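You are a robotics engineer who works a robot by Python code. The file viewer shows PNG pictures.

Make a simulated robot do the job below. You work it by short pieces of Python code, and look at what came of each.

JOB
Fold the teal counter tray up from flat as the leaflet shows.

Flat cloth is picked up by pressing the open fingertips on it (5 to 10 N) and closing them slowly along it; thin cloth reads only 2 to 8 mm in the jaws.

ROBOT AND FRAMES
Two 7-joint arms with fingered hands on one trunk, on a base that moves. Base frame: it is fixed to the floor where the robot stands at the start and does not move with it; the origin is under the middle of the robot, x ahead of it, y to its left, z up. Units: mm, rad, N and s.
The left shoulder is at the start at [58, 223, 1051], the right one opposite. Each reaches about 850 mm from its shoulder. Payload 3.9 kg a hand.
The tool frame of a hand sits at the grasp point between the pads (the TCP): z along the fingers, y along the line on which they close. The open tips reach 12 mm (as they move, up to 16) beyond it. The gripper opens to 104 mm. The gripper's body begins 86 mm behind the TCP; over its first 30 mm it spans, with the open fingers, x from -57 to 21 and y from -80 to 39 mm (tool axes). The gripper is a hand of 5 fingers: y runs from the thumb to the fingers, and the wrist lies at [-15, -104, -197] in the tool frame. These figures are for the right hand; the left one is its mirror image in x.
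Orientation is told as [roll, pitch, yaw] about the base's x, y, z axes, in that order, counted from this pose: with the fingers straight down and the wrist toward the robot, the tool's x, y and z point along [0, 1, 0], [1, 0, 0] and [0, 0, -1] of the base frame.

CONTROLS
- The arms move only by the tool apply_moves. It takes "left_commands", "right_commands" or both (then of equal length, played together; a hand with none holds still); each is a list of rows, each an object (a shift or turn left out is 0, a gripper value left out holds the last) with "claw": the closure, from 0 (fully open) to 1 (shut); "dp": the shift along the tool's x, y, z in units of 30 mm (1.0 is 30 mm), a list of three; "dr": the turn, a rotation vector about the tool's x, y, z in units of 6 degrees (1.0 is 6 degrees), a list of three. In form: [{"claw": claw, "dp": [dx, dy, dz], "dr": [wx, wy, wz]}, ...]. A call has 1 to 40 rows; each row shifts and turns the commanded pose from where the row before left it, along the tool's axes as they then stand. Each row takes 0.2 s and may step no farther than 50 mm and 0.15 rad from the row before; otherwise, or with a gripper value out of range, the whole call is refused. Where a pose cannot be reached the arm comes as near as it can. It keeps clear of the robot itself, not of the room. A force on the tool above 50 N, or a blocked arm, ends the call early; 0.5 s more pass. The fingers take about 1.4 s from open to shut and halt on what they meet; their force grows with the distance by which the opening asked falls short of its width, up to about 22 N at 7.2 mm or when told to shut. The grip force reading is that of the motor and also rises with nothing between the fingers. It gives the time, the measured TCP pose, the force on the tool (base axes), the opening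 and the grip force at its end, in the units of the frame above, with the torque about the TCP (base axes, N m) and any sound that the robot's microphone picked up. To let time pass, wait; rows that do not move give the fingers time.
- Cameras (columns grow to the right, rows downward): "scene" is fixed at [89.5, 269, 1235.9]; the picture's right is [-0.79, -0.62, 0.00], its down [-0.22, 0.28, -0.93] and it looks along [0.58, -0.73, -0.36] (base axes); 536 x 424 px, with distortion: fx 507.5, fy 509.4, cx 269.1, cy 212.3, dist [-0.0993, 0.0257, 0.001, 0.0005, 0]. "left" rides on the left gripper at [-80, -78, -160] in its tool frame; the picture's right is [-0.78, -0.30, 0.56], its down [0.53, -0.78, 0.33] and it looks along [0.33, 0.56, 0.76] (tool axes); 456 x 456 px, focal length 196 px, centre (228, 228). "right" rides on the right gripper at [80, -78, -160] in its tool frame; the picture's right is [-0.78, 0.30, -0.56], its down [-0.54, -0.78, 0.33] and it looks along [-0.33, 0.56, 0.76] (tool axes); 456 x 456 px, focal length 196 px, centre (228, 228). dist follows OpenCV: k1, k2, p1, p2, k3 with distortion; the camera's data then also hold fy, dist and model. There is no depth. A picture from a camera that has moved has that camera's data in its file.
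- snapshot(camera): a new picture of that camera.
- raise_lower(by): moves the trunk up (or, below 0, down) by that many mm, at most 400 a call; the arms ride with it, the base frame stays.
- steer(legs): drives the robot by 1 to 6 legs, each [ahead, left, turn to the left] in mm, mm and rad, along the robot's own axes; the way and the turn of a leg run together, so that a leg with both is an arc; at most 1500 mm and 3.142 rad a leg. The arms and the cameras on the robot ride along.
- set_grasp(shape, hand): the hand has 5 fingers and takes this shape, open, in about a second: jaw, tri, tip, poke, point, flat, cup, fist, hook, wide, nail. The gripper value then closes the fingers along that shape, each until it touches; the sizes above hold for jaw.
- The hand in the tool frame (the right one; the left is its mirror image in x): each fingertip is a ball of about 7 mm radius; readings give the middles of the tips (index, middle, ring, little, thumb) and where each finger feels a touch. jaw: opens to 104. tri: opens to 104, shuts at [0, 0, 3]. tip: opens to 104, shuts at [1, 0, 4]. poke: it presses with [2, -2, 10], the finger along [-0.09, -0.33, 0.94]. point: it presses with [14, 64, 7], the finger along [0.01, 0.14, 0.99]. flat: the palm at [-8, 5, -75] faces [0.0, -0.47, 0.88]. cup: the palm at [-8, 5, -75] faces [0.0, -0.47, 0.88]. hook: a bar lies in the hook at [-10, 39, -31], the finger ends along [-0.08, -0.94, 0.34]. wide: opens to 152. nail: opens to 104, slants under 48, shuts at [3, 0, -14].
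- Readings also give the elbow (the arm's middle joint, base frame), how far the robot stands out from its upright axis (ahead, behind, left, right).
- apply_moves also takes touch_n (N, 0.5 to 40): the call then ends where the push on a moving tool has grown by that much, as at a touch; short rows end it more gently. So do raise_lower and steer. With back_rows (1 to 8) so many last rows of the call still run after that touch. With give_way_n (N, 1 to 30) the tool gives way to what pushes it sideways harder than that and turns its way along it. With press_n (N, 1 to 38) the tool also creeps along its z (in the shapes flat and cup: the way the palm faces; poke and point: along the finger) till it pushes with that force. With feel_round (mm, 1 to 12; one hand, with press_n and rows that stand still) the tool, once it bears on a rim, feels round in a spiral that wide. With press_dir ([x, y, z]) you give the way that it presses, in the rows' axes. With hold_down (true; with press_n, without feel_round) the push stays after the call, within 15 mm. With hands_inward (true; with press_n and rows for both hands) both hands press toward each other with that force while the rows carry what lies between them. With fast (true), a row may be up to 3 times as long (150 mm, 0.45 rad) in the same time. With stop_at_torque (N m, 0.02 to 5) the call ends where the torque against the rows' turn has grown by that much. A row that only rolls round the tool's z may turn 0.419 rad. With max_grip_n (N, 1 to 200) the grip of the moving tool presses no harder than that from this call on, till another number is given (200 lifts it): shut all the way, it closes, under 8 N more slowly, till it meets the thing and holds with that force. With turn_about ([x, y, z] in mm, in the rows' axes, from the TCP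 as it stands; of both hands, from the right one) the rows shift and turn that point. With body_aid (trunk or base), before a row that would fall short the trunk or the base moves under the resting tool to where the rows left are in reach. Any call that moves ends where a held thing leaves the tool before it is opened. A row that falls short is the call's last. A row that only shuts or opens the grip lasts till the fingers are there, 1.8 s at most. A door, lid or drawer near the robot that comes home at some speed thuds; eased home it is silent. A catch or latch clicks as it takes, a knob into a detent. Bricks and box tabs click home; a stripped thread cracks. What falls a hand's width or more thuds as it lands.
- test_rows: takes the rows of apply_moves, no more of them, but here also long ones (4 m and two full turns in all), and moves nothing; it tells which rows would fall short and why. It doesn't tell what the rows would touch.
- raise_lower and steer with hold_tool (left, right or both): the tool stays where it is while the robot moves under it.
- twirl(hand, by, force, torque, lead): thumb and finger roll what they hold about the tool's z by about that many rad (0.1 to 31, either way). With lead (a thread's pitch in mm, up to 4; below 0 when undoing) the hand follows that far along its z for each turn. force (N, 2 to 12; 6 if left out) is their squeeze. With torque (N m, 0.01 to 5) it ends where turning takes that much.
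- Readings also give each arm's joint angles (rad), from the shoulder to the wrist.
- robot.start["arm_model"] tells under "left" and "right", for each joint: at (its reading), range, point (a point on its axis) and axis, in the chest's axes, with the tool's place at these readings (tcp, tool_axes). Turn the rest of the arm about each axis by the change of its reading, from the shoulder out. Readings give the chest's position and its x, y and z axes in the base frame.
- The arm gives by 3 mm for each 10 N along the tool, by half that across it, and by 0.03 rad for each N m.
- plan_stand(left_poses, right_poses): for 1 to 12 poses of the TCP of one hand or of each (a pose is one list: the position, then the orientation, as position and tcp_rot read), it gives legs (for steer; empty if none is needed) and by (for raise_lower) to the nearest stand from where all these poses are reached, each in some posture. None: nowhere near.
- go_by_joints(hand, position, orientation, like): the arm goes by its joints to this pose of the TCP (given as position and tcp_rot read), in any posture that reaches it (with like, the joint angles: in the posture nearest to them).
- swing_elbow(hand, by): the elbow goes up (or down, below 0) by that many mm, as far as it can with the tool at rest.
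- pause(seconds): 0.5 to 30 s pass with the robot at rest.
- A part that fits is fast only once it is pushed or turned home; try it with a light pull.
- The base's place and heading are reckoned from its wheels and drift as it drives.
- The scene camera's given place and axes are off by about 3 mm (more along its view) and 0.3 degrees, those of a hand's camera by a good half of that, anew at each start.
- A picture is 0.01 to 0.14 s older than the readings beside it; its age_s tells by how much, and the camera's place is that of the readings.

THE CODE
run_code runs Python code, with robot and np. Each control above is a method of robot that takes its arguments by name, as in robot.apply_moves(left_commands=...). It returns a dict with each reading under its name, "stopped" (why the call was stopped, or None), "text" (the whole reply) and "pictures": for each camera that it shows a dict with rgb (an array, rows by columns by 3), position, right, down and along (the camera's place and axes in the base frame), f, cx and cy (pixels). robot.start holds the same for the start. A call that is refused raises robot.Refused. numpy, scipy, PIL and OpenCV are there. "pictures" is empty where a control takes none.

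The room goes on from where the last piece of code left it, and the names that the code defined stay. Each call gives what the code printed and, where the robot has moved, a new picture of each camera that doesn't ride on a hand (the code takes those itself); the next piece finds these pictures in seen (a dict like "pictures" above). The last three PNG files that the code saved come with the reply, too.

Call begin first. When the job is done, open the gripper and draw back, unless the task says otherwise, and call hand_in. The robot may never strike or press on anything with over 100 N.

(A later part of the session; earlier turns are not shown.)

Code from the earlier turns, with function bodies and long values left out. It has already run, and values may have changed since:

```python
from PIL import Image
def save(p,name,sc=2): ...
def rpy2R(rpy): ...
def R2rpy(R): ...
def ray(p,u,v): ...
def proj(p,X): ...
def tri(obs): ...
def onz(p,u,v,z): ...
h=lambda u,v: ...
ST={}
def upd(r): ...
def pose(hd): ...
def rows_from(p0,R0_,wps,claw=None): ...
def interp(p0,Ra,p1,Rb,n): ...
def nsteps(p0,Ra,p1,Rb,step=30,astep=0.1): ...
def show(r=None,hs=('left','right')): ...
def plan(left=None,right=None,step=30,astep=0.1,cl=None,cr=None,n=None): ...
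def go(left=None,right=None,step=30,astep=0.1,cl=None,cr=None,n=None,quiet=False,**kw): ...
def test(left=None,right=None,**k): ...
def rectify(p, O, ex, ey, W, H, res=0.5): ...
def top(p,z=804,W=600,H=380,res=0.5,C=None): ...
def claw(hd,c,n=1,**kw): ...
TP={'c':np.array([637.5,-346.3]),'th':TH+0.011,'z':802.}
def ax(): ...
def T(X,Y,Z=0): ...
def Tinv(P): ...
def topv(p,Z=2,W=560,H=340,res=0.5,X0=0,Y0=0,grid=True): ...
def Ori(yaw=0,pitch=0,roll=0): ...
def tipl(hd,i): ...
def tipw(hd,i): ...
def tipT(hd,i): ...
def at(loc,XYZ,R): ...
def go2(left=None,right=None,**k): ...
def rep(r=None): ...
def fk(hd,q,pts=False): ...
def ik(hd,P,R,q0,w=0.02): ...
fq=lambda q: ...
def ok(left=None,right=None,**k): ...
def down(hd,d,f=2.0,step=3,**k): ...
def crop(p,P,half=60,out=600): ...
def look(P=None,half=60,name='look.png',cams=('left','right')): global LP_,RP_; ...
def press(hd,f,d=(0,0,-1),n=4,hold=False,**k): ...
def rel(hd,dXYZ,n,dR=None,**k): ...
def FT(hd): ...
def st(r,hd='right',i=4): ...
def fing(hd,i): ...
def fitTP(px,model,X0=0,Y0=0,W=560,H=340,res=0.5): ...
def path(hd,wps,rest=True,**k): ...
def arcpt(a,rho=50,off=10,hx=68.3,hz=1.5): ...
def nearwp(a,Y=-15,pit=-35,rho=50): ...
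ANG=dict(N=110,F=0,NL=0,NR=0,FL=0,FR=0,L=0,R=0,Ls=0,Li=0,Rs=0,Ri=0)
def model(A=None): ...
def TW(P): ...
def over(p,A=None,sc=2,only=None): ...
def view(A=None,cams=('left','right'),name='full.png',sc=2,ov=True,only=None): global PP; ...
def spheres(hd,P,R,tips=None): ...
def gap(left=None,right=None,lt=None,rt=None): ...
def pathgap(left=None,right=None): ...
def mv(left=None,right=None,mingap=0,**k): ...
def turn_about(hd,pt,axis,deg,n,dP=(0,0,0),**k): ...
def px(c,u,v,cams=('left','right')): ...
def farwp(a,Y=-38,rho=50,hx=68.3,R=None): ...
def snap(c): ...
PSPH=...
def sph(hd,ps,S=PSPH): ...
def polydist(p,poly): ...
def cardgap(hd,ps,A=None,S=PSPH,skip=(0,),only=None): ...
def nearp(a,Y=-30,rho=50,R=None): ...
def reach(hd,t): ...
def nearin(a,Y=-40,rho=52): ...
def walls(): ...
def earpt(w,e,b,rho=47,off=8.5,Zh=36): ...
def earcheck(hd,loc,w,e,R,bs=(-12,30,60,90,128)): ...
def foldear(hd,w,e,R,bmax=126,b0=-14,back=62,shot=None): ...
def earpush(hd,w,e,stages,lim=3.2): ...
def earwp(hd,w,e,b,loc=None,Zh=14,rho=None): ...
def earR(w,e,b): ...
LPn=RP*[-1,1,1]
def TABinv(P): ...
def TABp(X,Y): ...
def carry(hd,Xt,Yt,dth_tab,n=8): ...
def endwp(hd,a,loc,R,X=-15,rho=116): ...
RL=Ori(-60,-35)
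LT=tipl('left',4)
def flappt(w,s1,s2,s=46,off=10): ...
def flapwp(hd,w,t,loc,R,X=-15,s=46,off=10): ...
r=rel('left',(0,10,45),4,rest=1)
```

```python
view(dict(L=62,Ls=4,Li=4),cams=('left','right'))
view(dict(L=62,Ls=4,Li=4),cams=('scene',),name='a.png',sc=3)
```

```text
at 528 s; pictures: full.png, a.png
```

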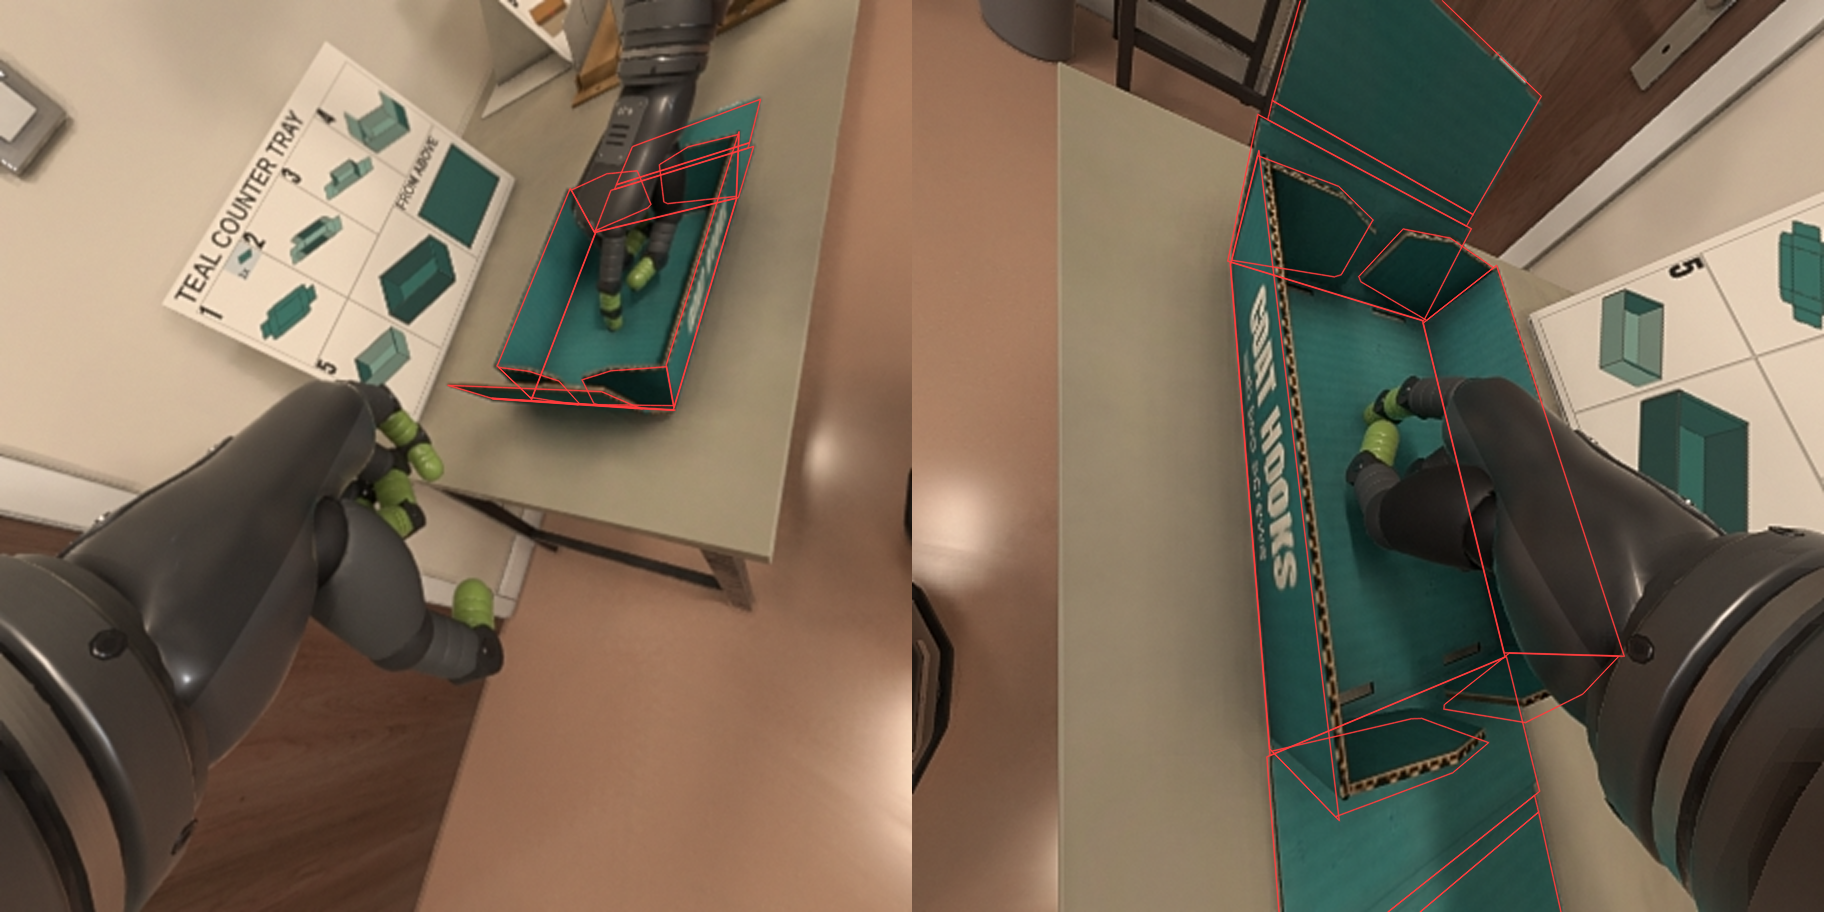

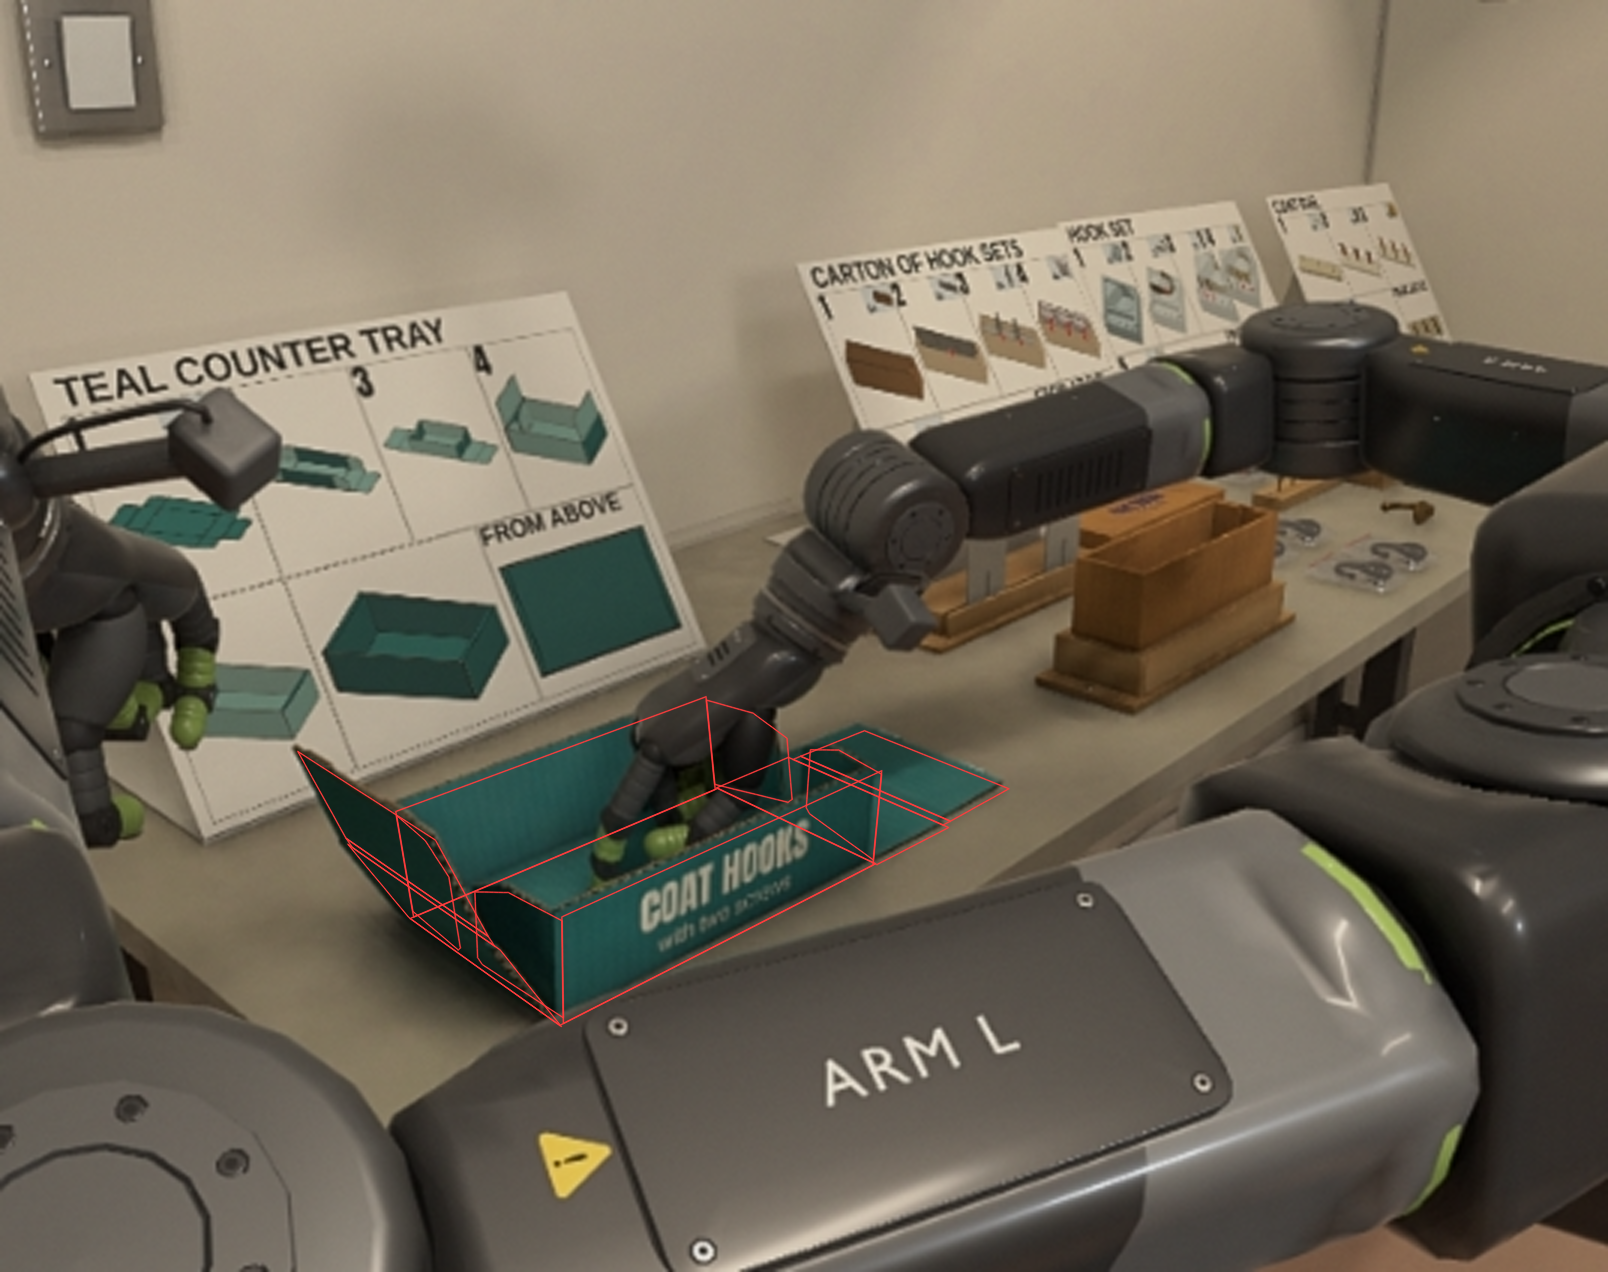

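```python
ANG.update(L=61,Ls=4,Li=4,N=86,F=83)
PSPH+= [((-15,-60,-160),45),((-15,-104,-197),55),((86,-88,-174),32)]
r=rel('right',(0,0,90),6)
RR=Ori(45,-35)
mv(right=(T(-20,-240,130),Ori(45,-10)))
upd(robot.set_grasp(shape='nail',hand='right'));r=claw('right',0.5,2);r=claw('right',0.5,3)
mv(left=(T(-80,130,190),Ori(-20,-5)))
upd(robot.set_grasp(shape='jaw',hand='left'));r=claw('left',0.55,2)
mv(left=(T(-72,-5,115),Ori(-9,-4)))
RT=tipl('right',4);print(RT)
t=at(RT,(-62,-262,17),RR);print(reach('right',t),Tinv(t[0]+t[1]@np.array([-15,-104,-197])),TABinv(t[0]+t[1]@np.array([-15,-104,-197])))
mv(right=at(RT,(-62,-262,60),RR))
view()
Image.fromarray(np.vstack([topv(PP['right'],Z=2.5,H=240),topv(PP['left'],Z=2.5,H=240)])).save('a.png')
```

```text
[ -0.1 -33.9 -13. ]
([0.97, 1.13, -1.12, 2.12, 0.59, -0.31, 0.63], np.float64(0.001)) [-166.7 -387.8  127.5] [-210.6 -294.7]
at 545 s; pictures: scene, full.png, a.png
```

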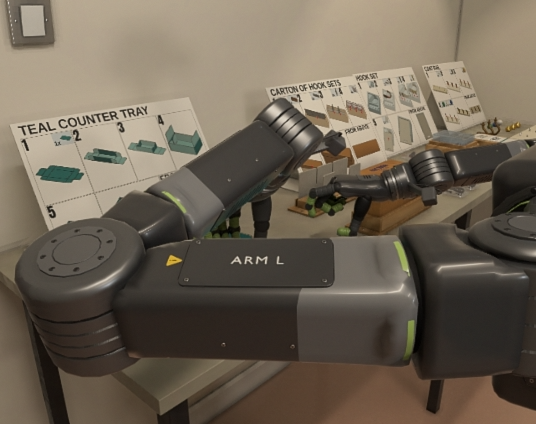

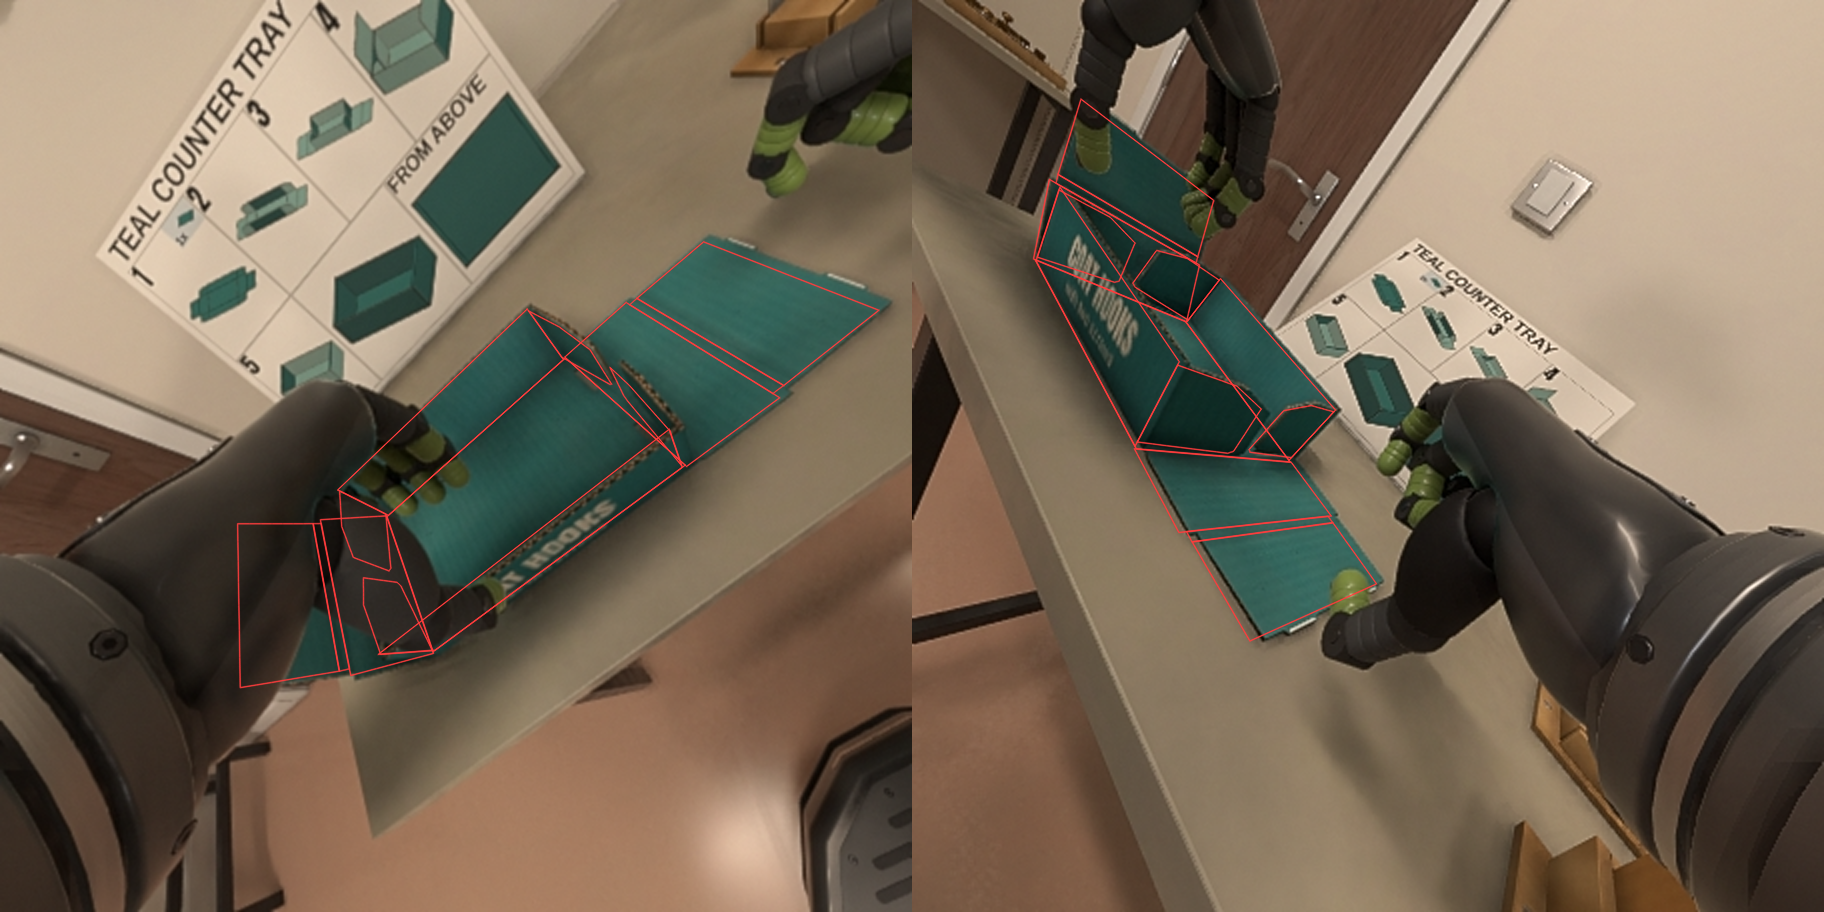

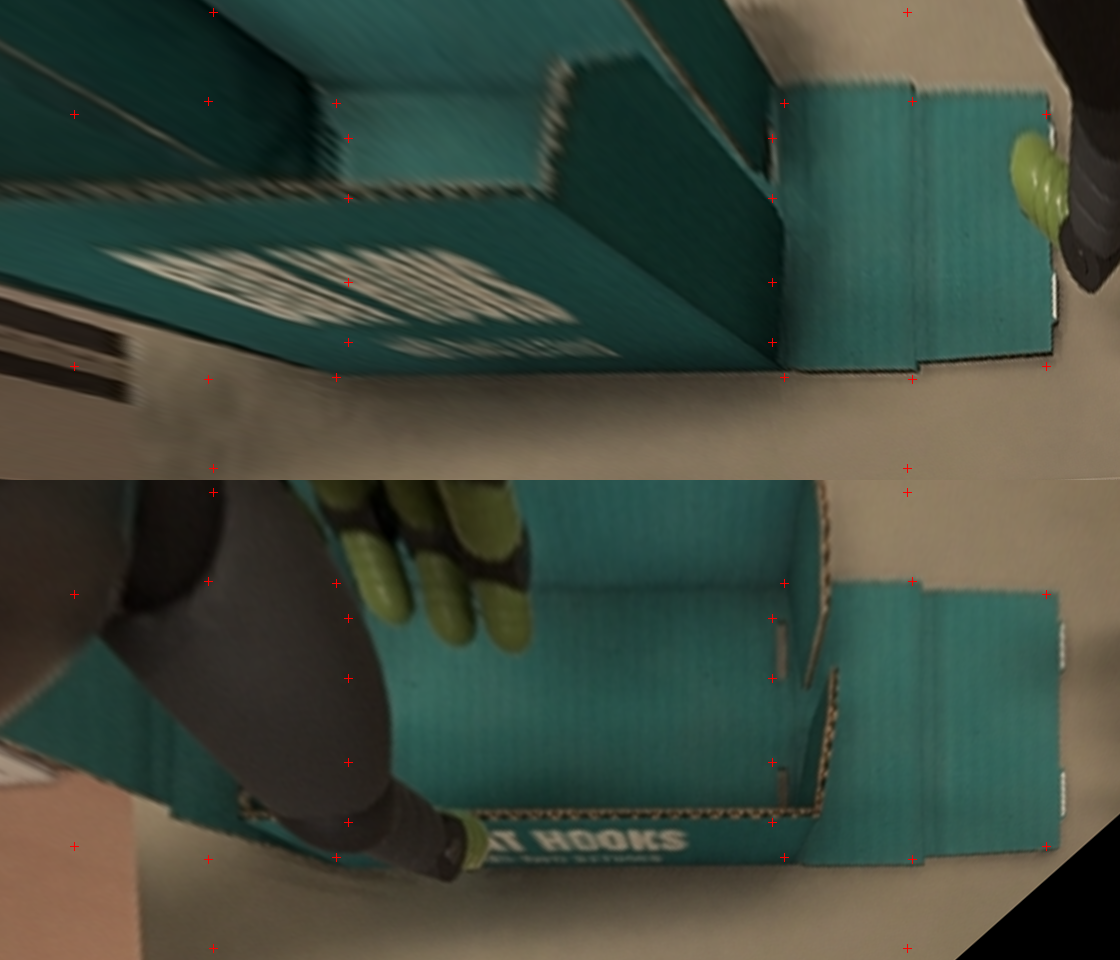

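```python
TP['c']=T(1,-3)[:2];TP['th']+=0.005
r=mv(left=(T(-72,-5,46),Ori(-10,-4)),step=15)
r=claw('left',0.85,2,max_grip_n=18);r=claw('left',1.0,3);st(r,'left')
view(name='a.png')
ex,ey=ax()
r=turn_about('left',T(0,113,0),ex,-6,5);st(r,'left')
mv(right=at(RT,(-62,-266,17),RR),step=12);print(ST.get('right_ft_force'))
view(ov=False)
```

```text
left tip [-79.   -5.5  43.7] loc [-2.1 -6.8  2.9] F [-1.1  0.7  0.7] touch [[-7.1, 0.4, 4.5], [10.0, -0.9, 2.2], [26.4, -3.6, -0.3], None, [-1.7, -2.5, 3.5]]
left tip [-79.6   1.7  55. ] loc [-1.3 -7.4  2.8] F [ 0.6 -0.4  0.1] touch [[-10.7, 0.9, 4.3], [10.0, -0.3, 2.8], [28.3, -3.0, 0.7], None, [-1.8, -2.9, 3.0]]
[0.6, -0.7, -0.5]
at 555 s; pictures: scene, a.png, full.png
```

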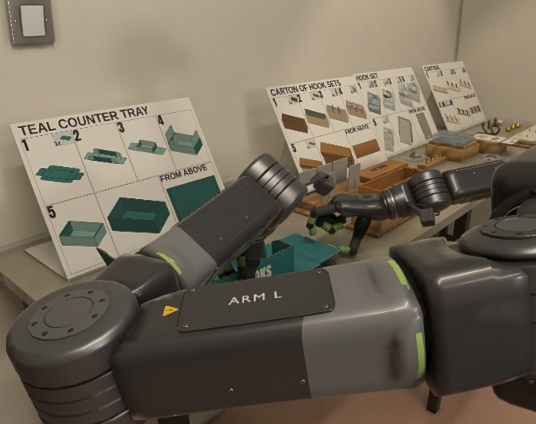

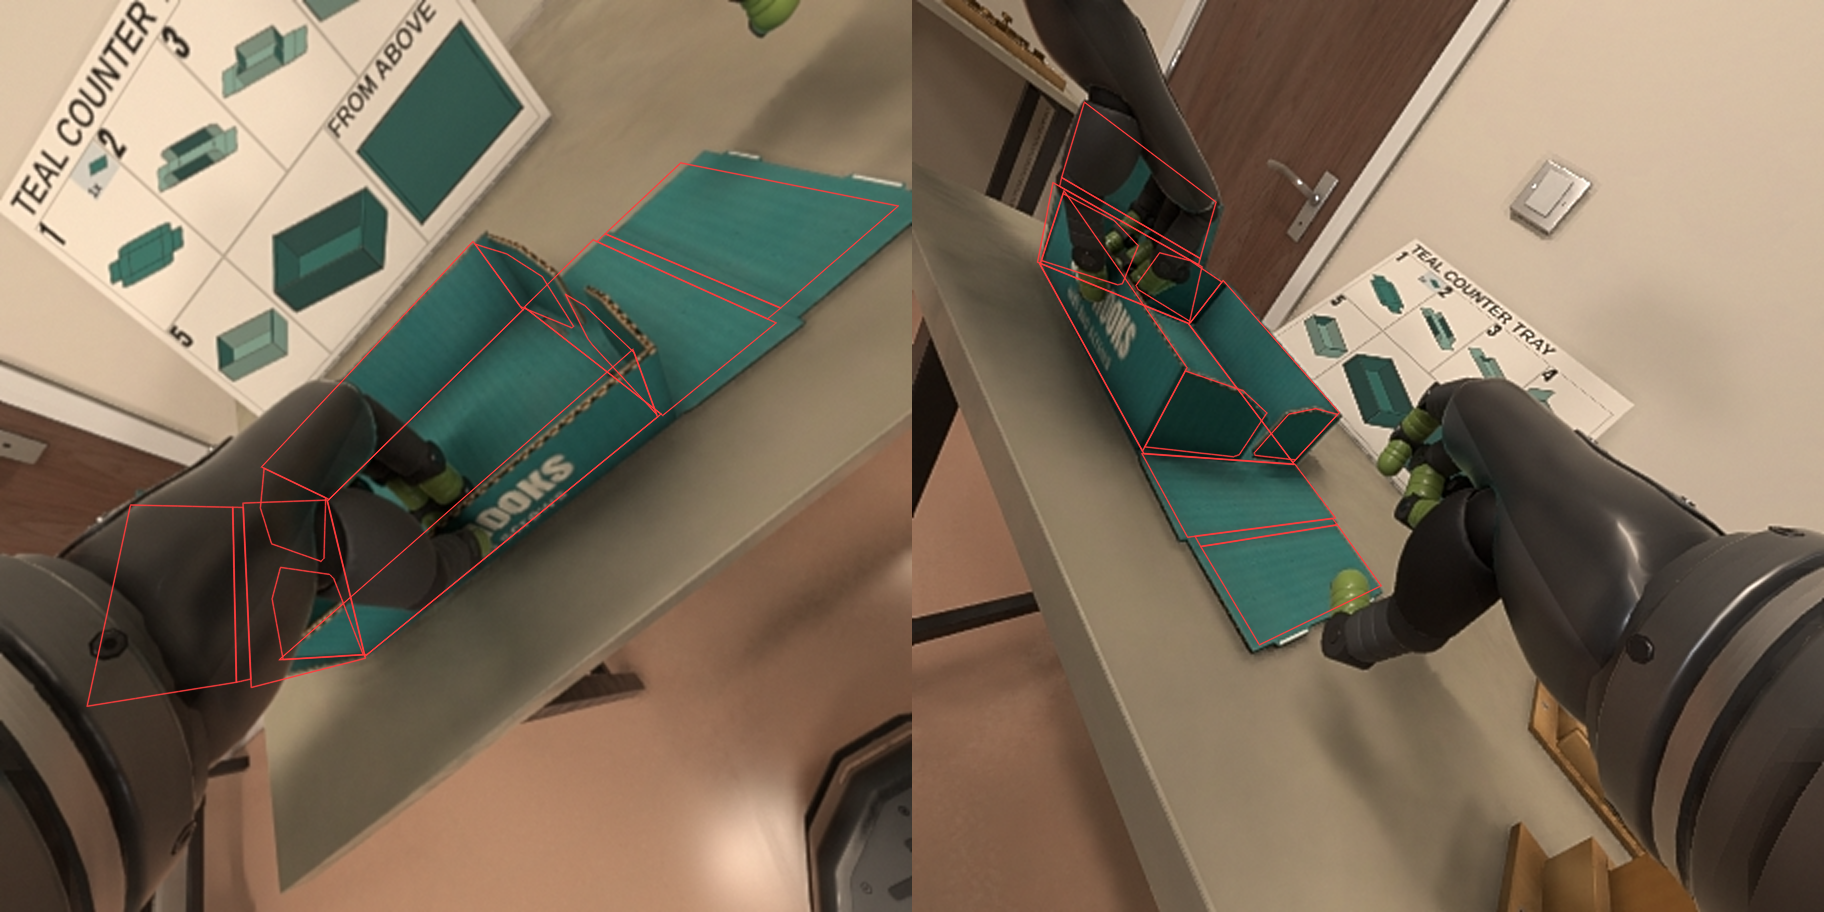

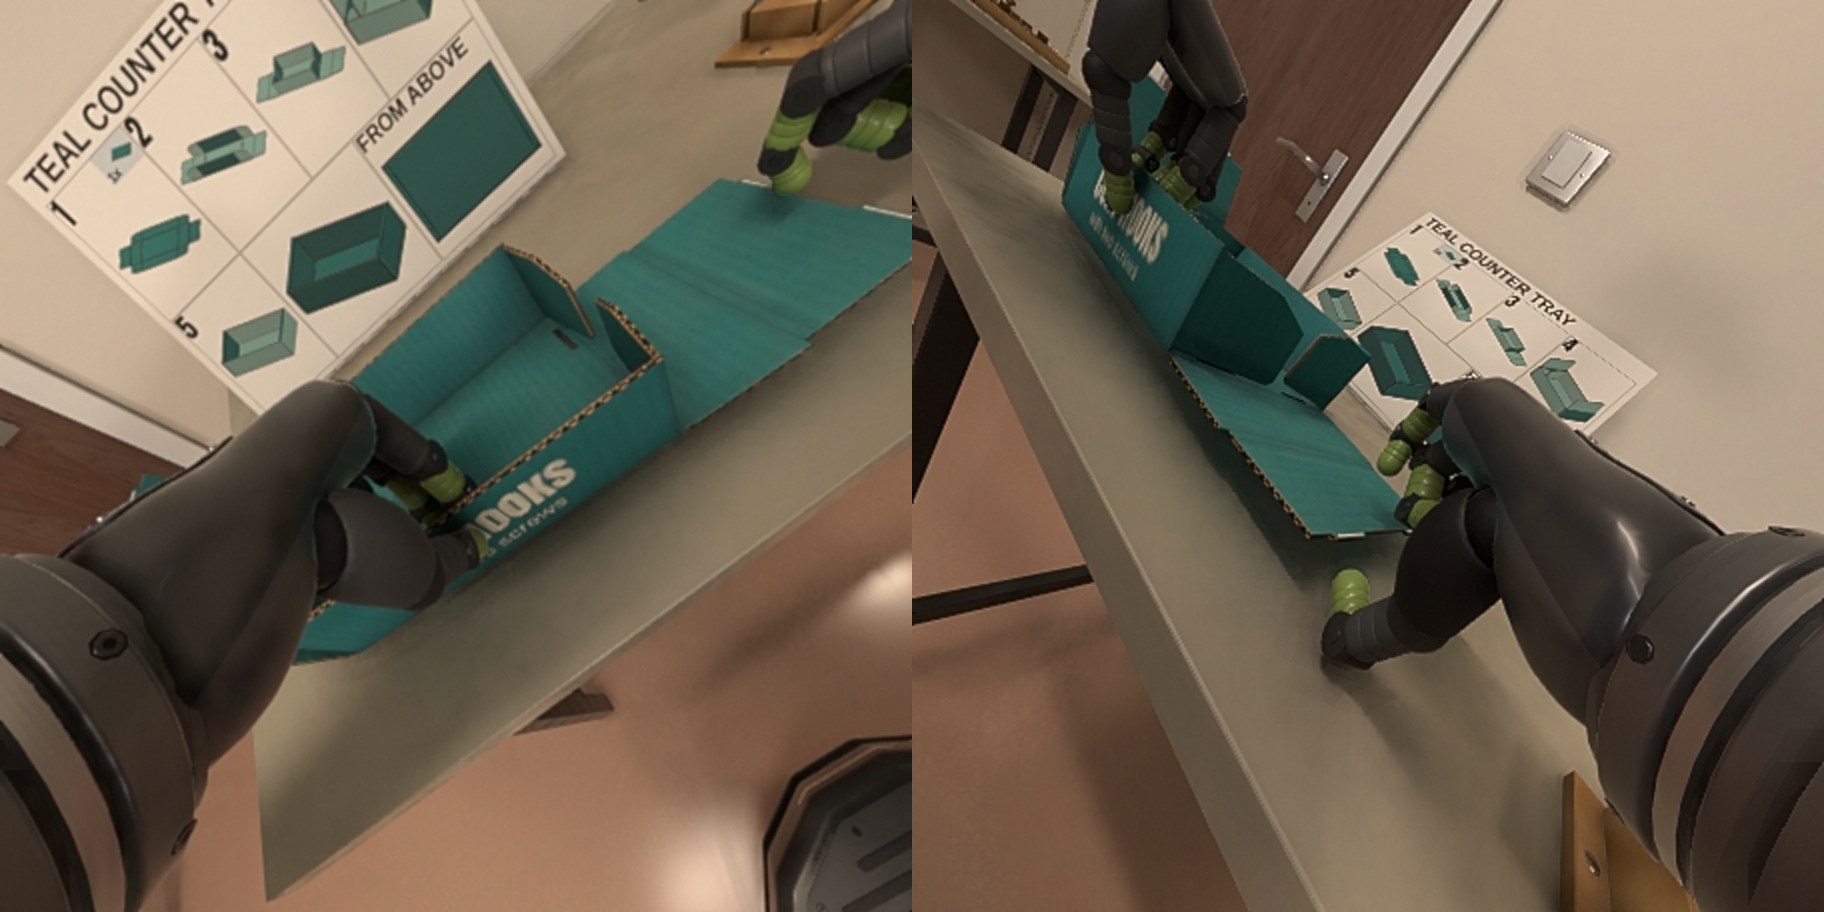

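```python
X,e=tri([(PP['right'],*px('right',1218,427)),(PP['left'],*px('left',811,344))]);print(Tinv(X),e)
X,e=tri([(PP['right'],*px('right',1350,536)),(PP['left'],*px('left',890,211))]);print(Tinv(X),e)
for zz in(25,30,35,40): print(Tinv(onz(PP['right'],*px('right',1308,536),800+zz)))
r=go(right=at(RT,(-44,-231,16.5),RR),step=4,touch_n=2.5,quiet=True);st(r,'right')
view(ov=False)
```

```text
[ -84.7 -175.2   25.4] [0.2 0.2]
[ -57.1 -245.4   30. ] [0. 0.]
[ -75.4 -238.5   25. ]
[ -82.7 -241.6   30. ]
[ -90.1 -244.7   35. ]
[ -97.5 -247.9   40. ]
right tip [ -44.1 -230.1   16.2] loc [ -0.1 -33.9 -13. ] F [-0.5 -2.  -0.3] touch [None, None, None, None, [-2.4, -43.6, -29.9]]
at 558 s; pictures: scene, full.png
```

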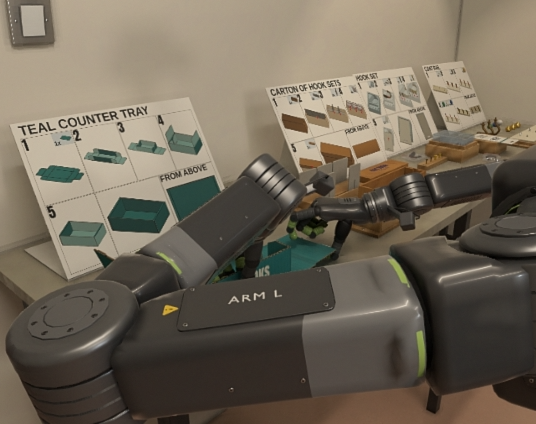

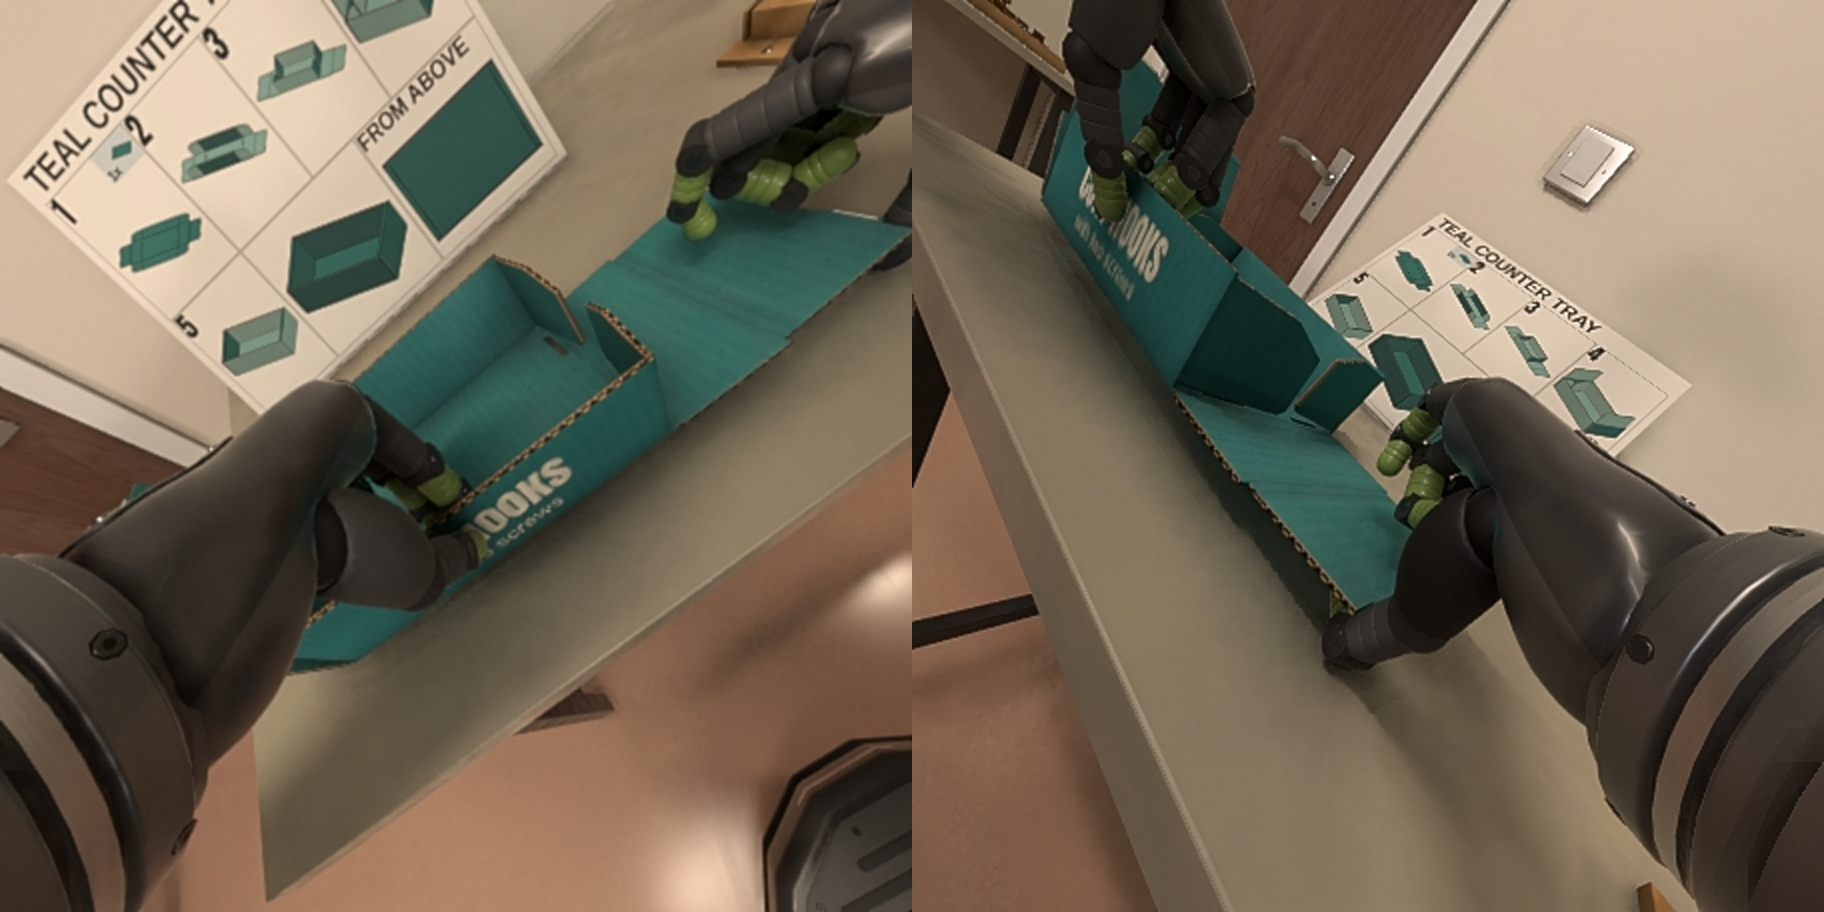

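```python
r=rel('right',(0,-1.5,0),1)
r=turn_about('left',T(0,113,0),ex,6,5);st(r,'left');st(r,'right')
r=claw('left',0.65,3,max_grip_n=200)
r=rel('left',(0,0,65),5)
upd(robot.set_grasp(shape='point',hand='left'))
t=at(LPn,(-8,-15,8),Ori(-52,3));print(cardgap('left',t,skip=(0,1)),[gap(t,endwp('right',a,RT,RR,X=-42)) for a in(45,90,100)])
mv(left=at(LPn,(-8,-15,100),Ori(-52,3)))
mv(left=at(tipl('left',0),(-8,-15,24),Ori(-52,3)),step=15)
r=press('left',16,n=16,hold=True);st(r,'left',0);st(r,'right')
view(dict(R=10))
Image.fromarray(np.vstack([topv(PP['right'],Z=2.5,H=240),topv(PP['left'],Z=2.5,H=240)])).save('a.png')
```

```text
left tip [-76.9  -1.4  43. ] loc [ 0.6 -6.5  3.4] F [ 0.5  2.9 -0.2] touch [[-7.2, 2.5, 4.8], [10.1, -1.1, 4.6], [25.8, -2.5, -1.2], None, [1.4, -3.0, 3.3]]
right tip [ -44.4 -230.    16. ] loc [ -0.1 -33.9 -13. ] F [-1.  -2.  -0.5] touch [None, None, None, None, [0.8, -44.4, -32.4]]
(1.2, 6, 'N') [(np.float64(132.8), 0, 11), (np.float64(75.3), 4, 11), (np.float64(56.0), 4, 11)]
left tip [ -5.3 -17.9   7.8] loc [-14.1  64.3  -1.1] F [ 0.4 -0.1 15.4] touch [[-15.2, 68.5, 4.1], None, None, None, None]
right tip [ -46.7 -229.3   16.2] loc [  0.9 -34.1 -12.6] F [ 0.2 -0.6 -0.8] touch [None, None, None, None, [1.9, -43.8, -32.6]]
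at 573 s; pictures: scene, full.png, a.png
```

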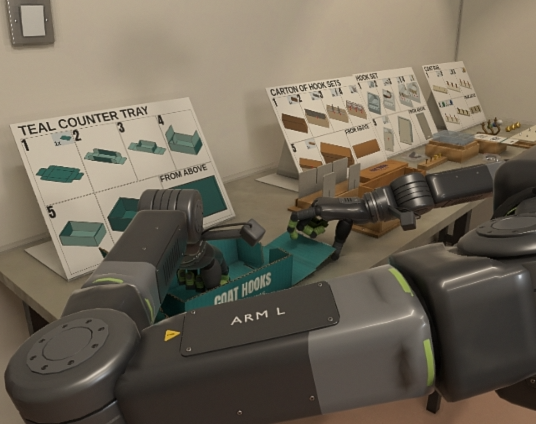

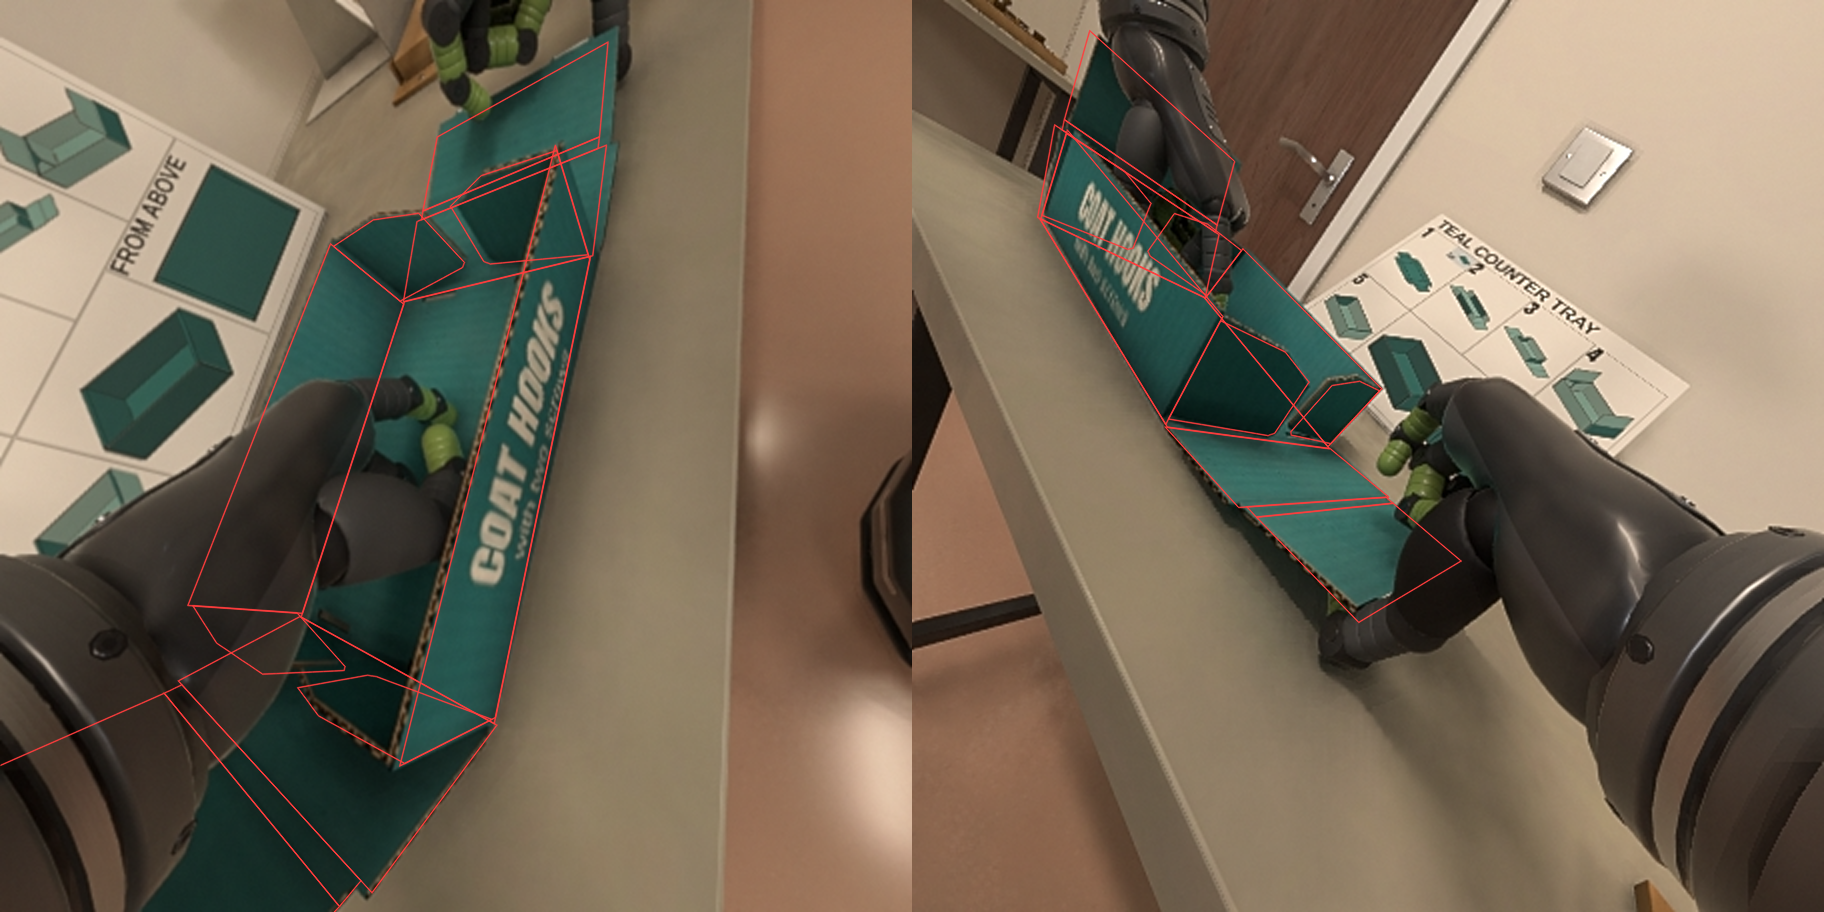

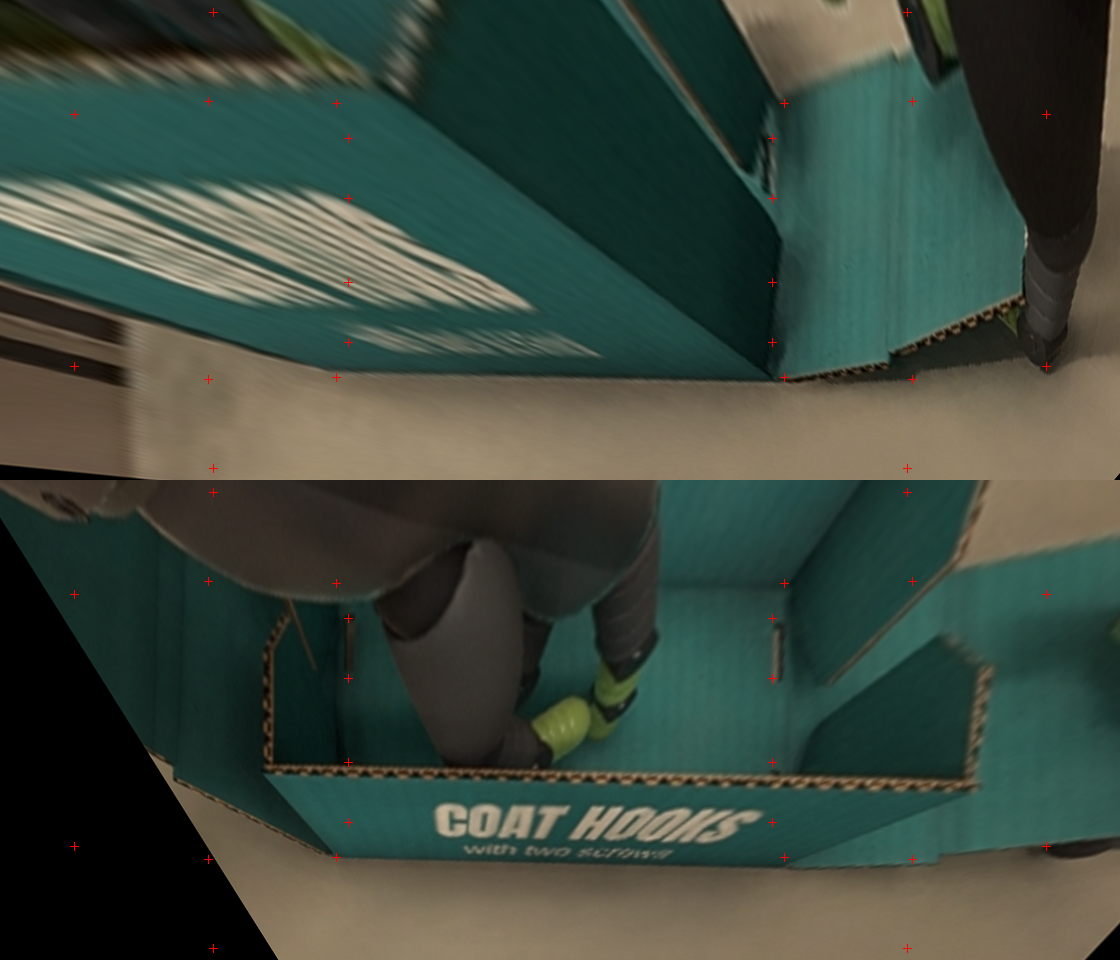

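```python
TP['th']-=np.radians(1.2);TP['c']=T(-0.5,1)[:2]
RT=tipl('right',4)
for a0,a1 in((13,25),(29,45),(48,65),(68,82),(85,95)):
    r=path('right',[endwp('right',a,RT,RR,X=-40,rho=114.5) for a in np.linspace(a0,a1,6)]);print(a1,end=' ');st(r,'right')
r=path('right',[flapwp('right',90,t,RT,RR,X=-40) for t in np.linspace(18,42,6)]);st(r,'right');print(FT('left'),gap())
view(dict(R=90,Rs=21,Ri=21),name='a.png')
r=path('right',[endwp('right',a,RT,RR,X=-40,rho=114) for a in np.linspace(100,58,10)]);st(r,'right')
r=rel('right',(0,-12,50),5,rest=1);st(r,'right')
mv(right=(T(-40,-270,170),Ori(45,-5)))
ANG.update(R=61,Rs=4,Ri=4)
view()
```

```text
25 right tip [ -39.1 -219.8   39.9] loc [  1.3 -33.8 -11.7] F [-0.6 -0.9 -0.5] touch [None, None, None, None, [4.7, -28.2, -16.3]]
45 right tip [ -38.5 -200.    74.9] loc [  1.3 -33.8 -11.7] F [ 1.2 -0.4 -1.5] touch [None, None, None, None, [6.0, -28.7, -13.5]]
65 right tip [ -40.  -168.4   99.1] loc [  1.3 -33.8 -11.7] F [ 0.7 -0.2  0.3] touch [None, None, None, None, [8.0, -29.4, -5.4]]
82 right tip [ -39.4 -136.9  113. ] loc [  1.3 -33.8 -11.7] F [ 0.2 -1.3  1. ] touch [None, None, None, None, [7.9, -30.5, -5.1]]
95 right tip [ -37.4 -113.1  116.6] loc [  0.1 -34.6 -11.7] F [-0.1 -1.8 -1.2] touch [None, None, None, None, [7.1, -29.7, -4.4]]
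right tip [-41.4 -85.5 112.1] loc [  1.7 -33.6 -11.6] F [ 0.7 -2.1  0.9] touch [None, None, None, None, [7.6, -30.6, -4.5]]
[ 1.  -2.6 15.7] (np.float64(40.8), 4, 11)
right tip [ -41.  -179.8   92.9] loc [  1.3 -34.7 -12.2] F [-0.3  0.4  0.2] touch None
right tip [ -42.8 -192.   141.8] loc [  1.3 -34.7 -12.2] F [ 0.5  0.1 -1.1] touch None
at 592 s; pictures: scene, a.png, full.png
```

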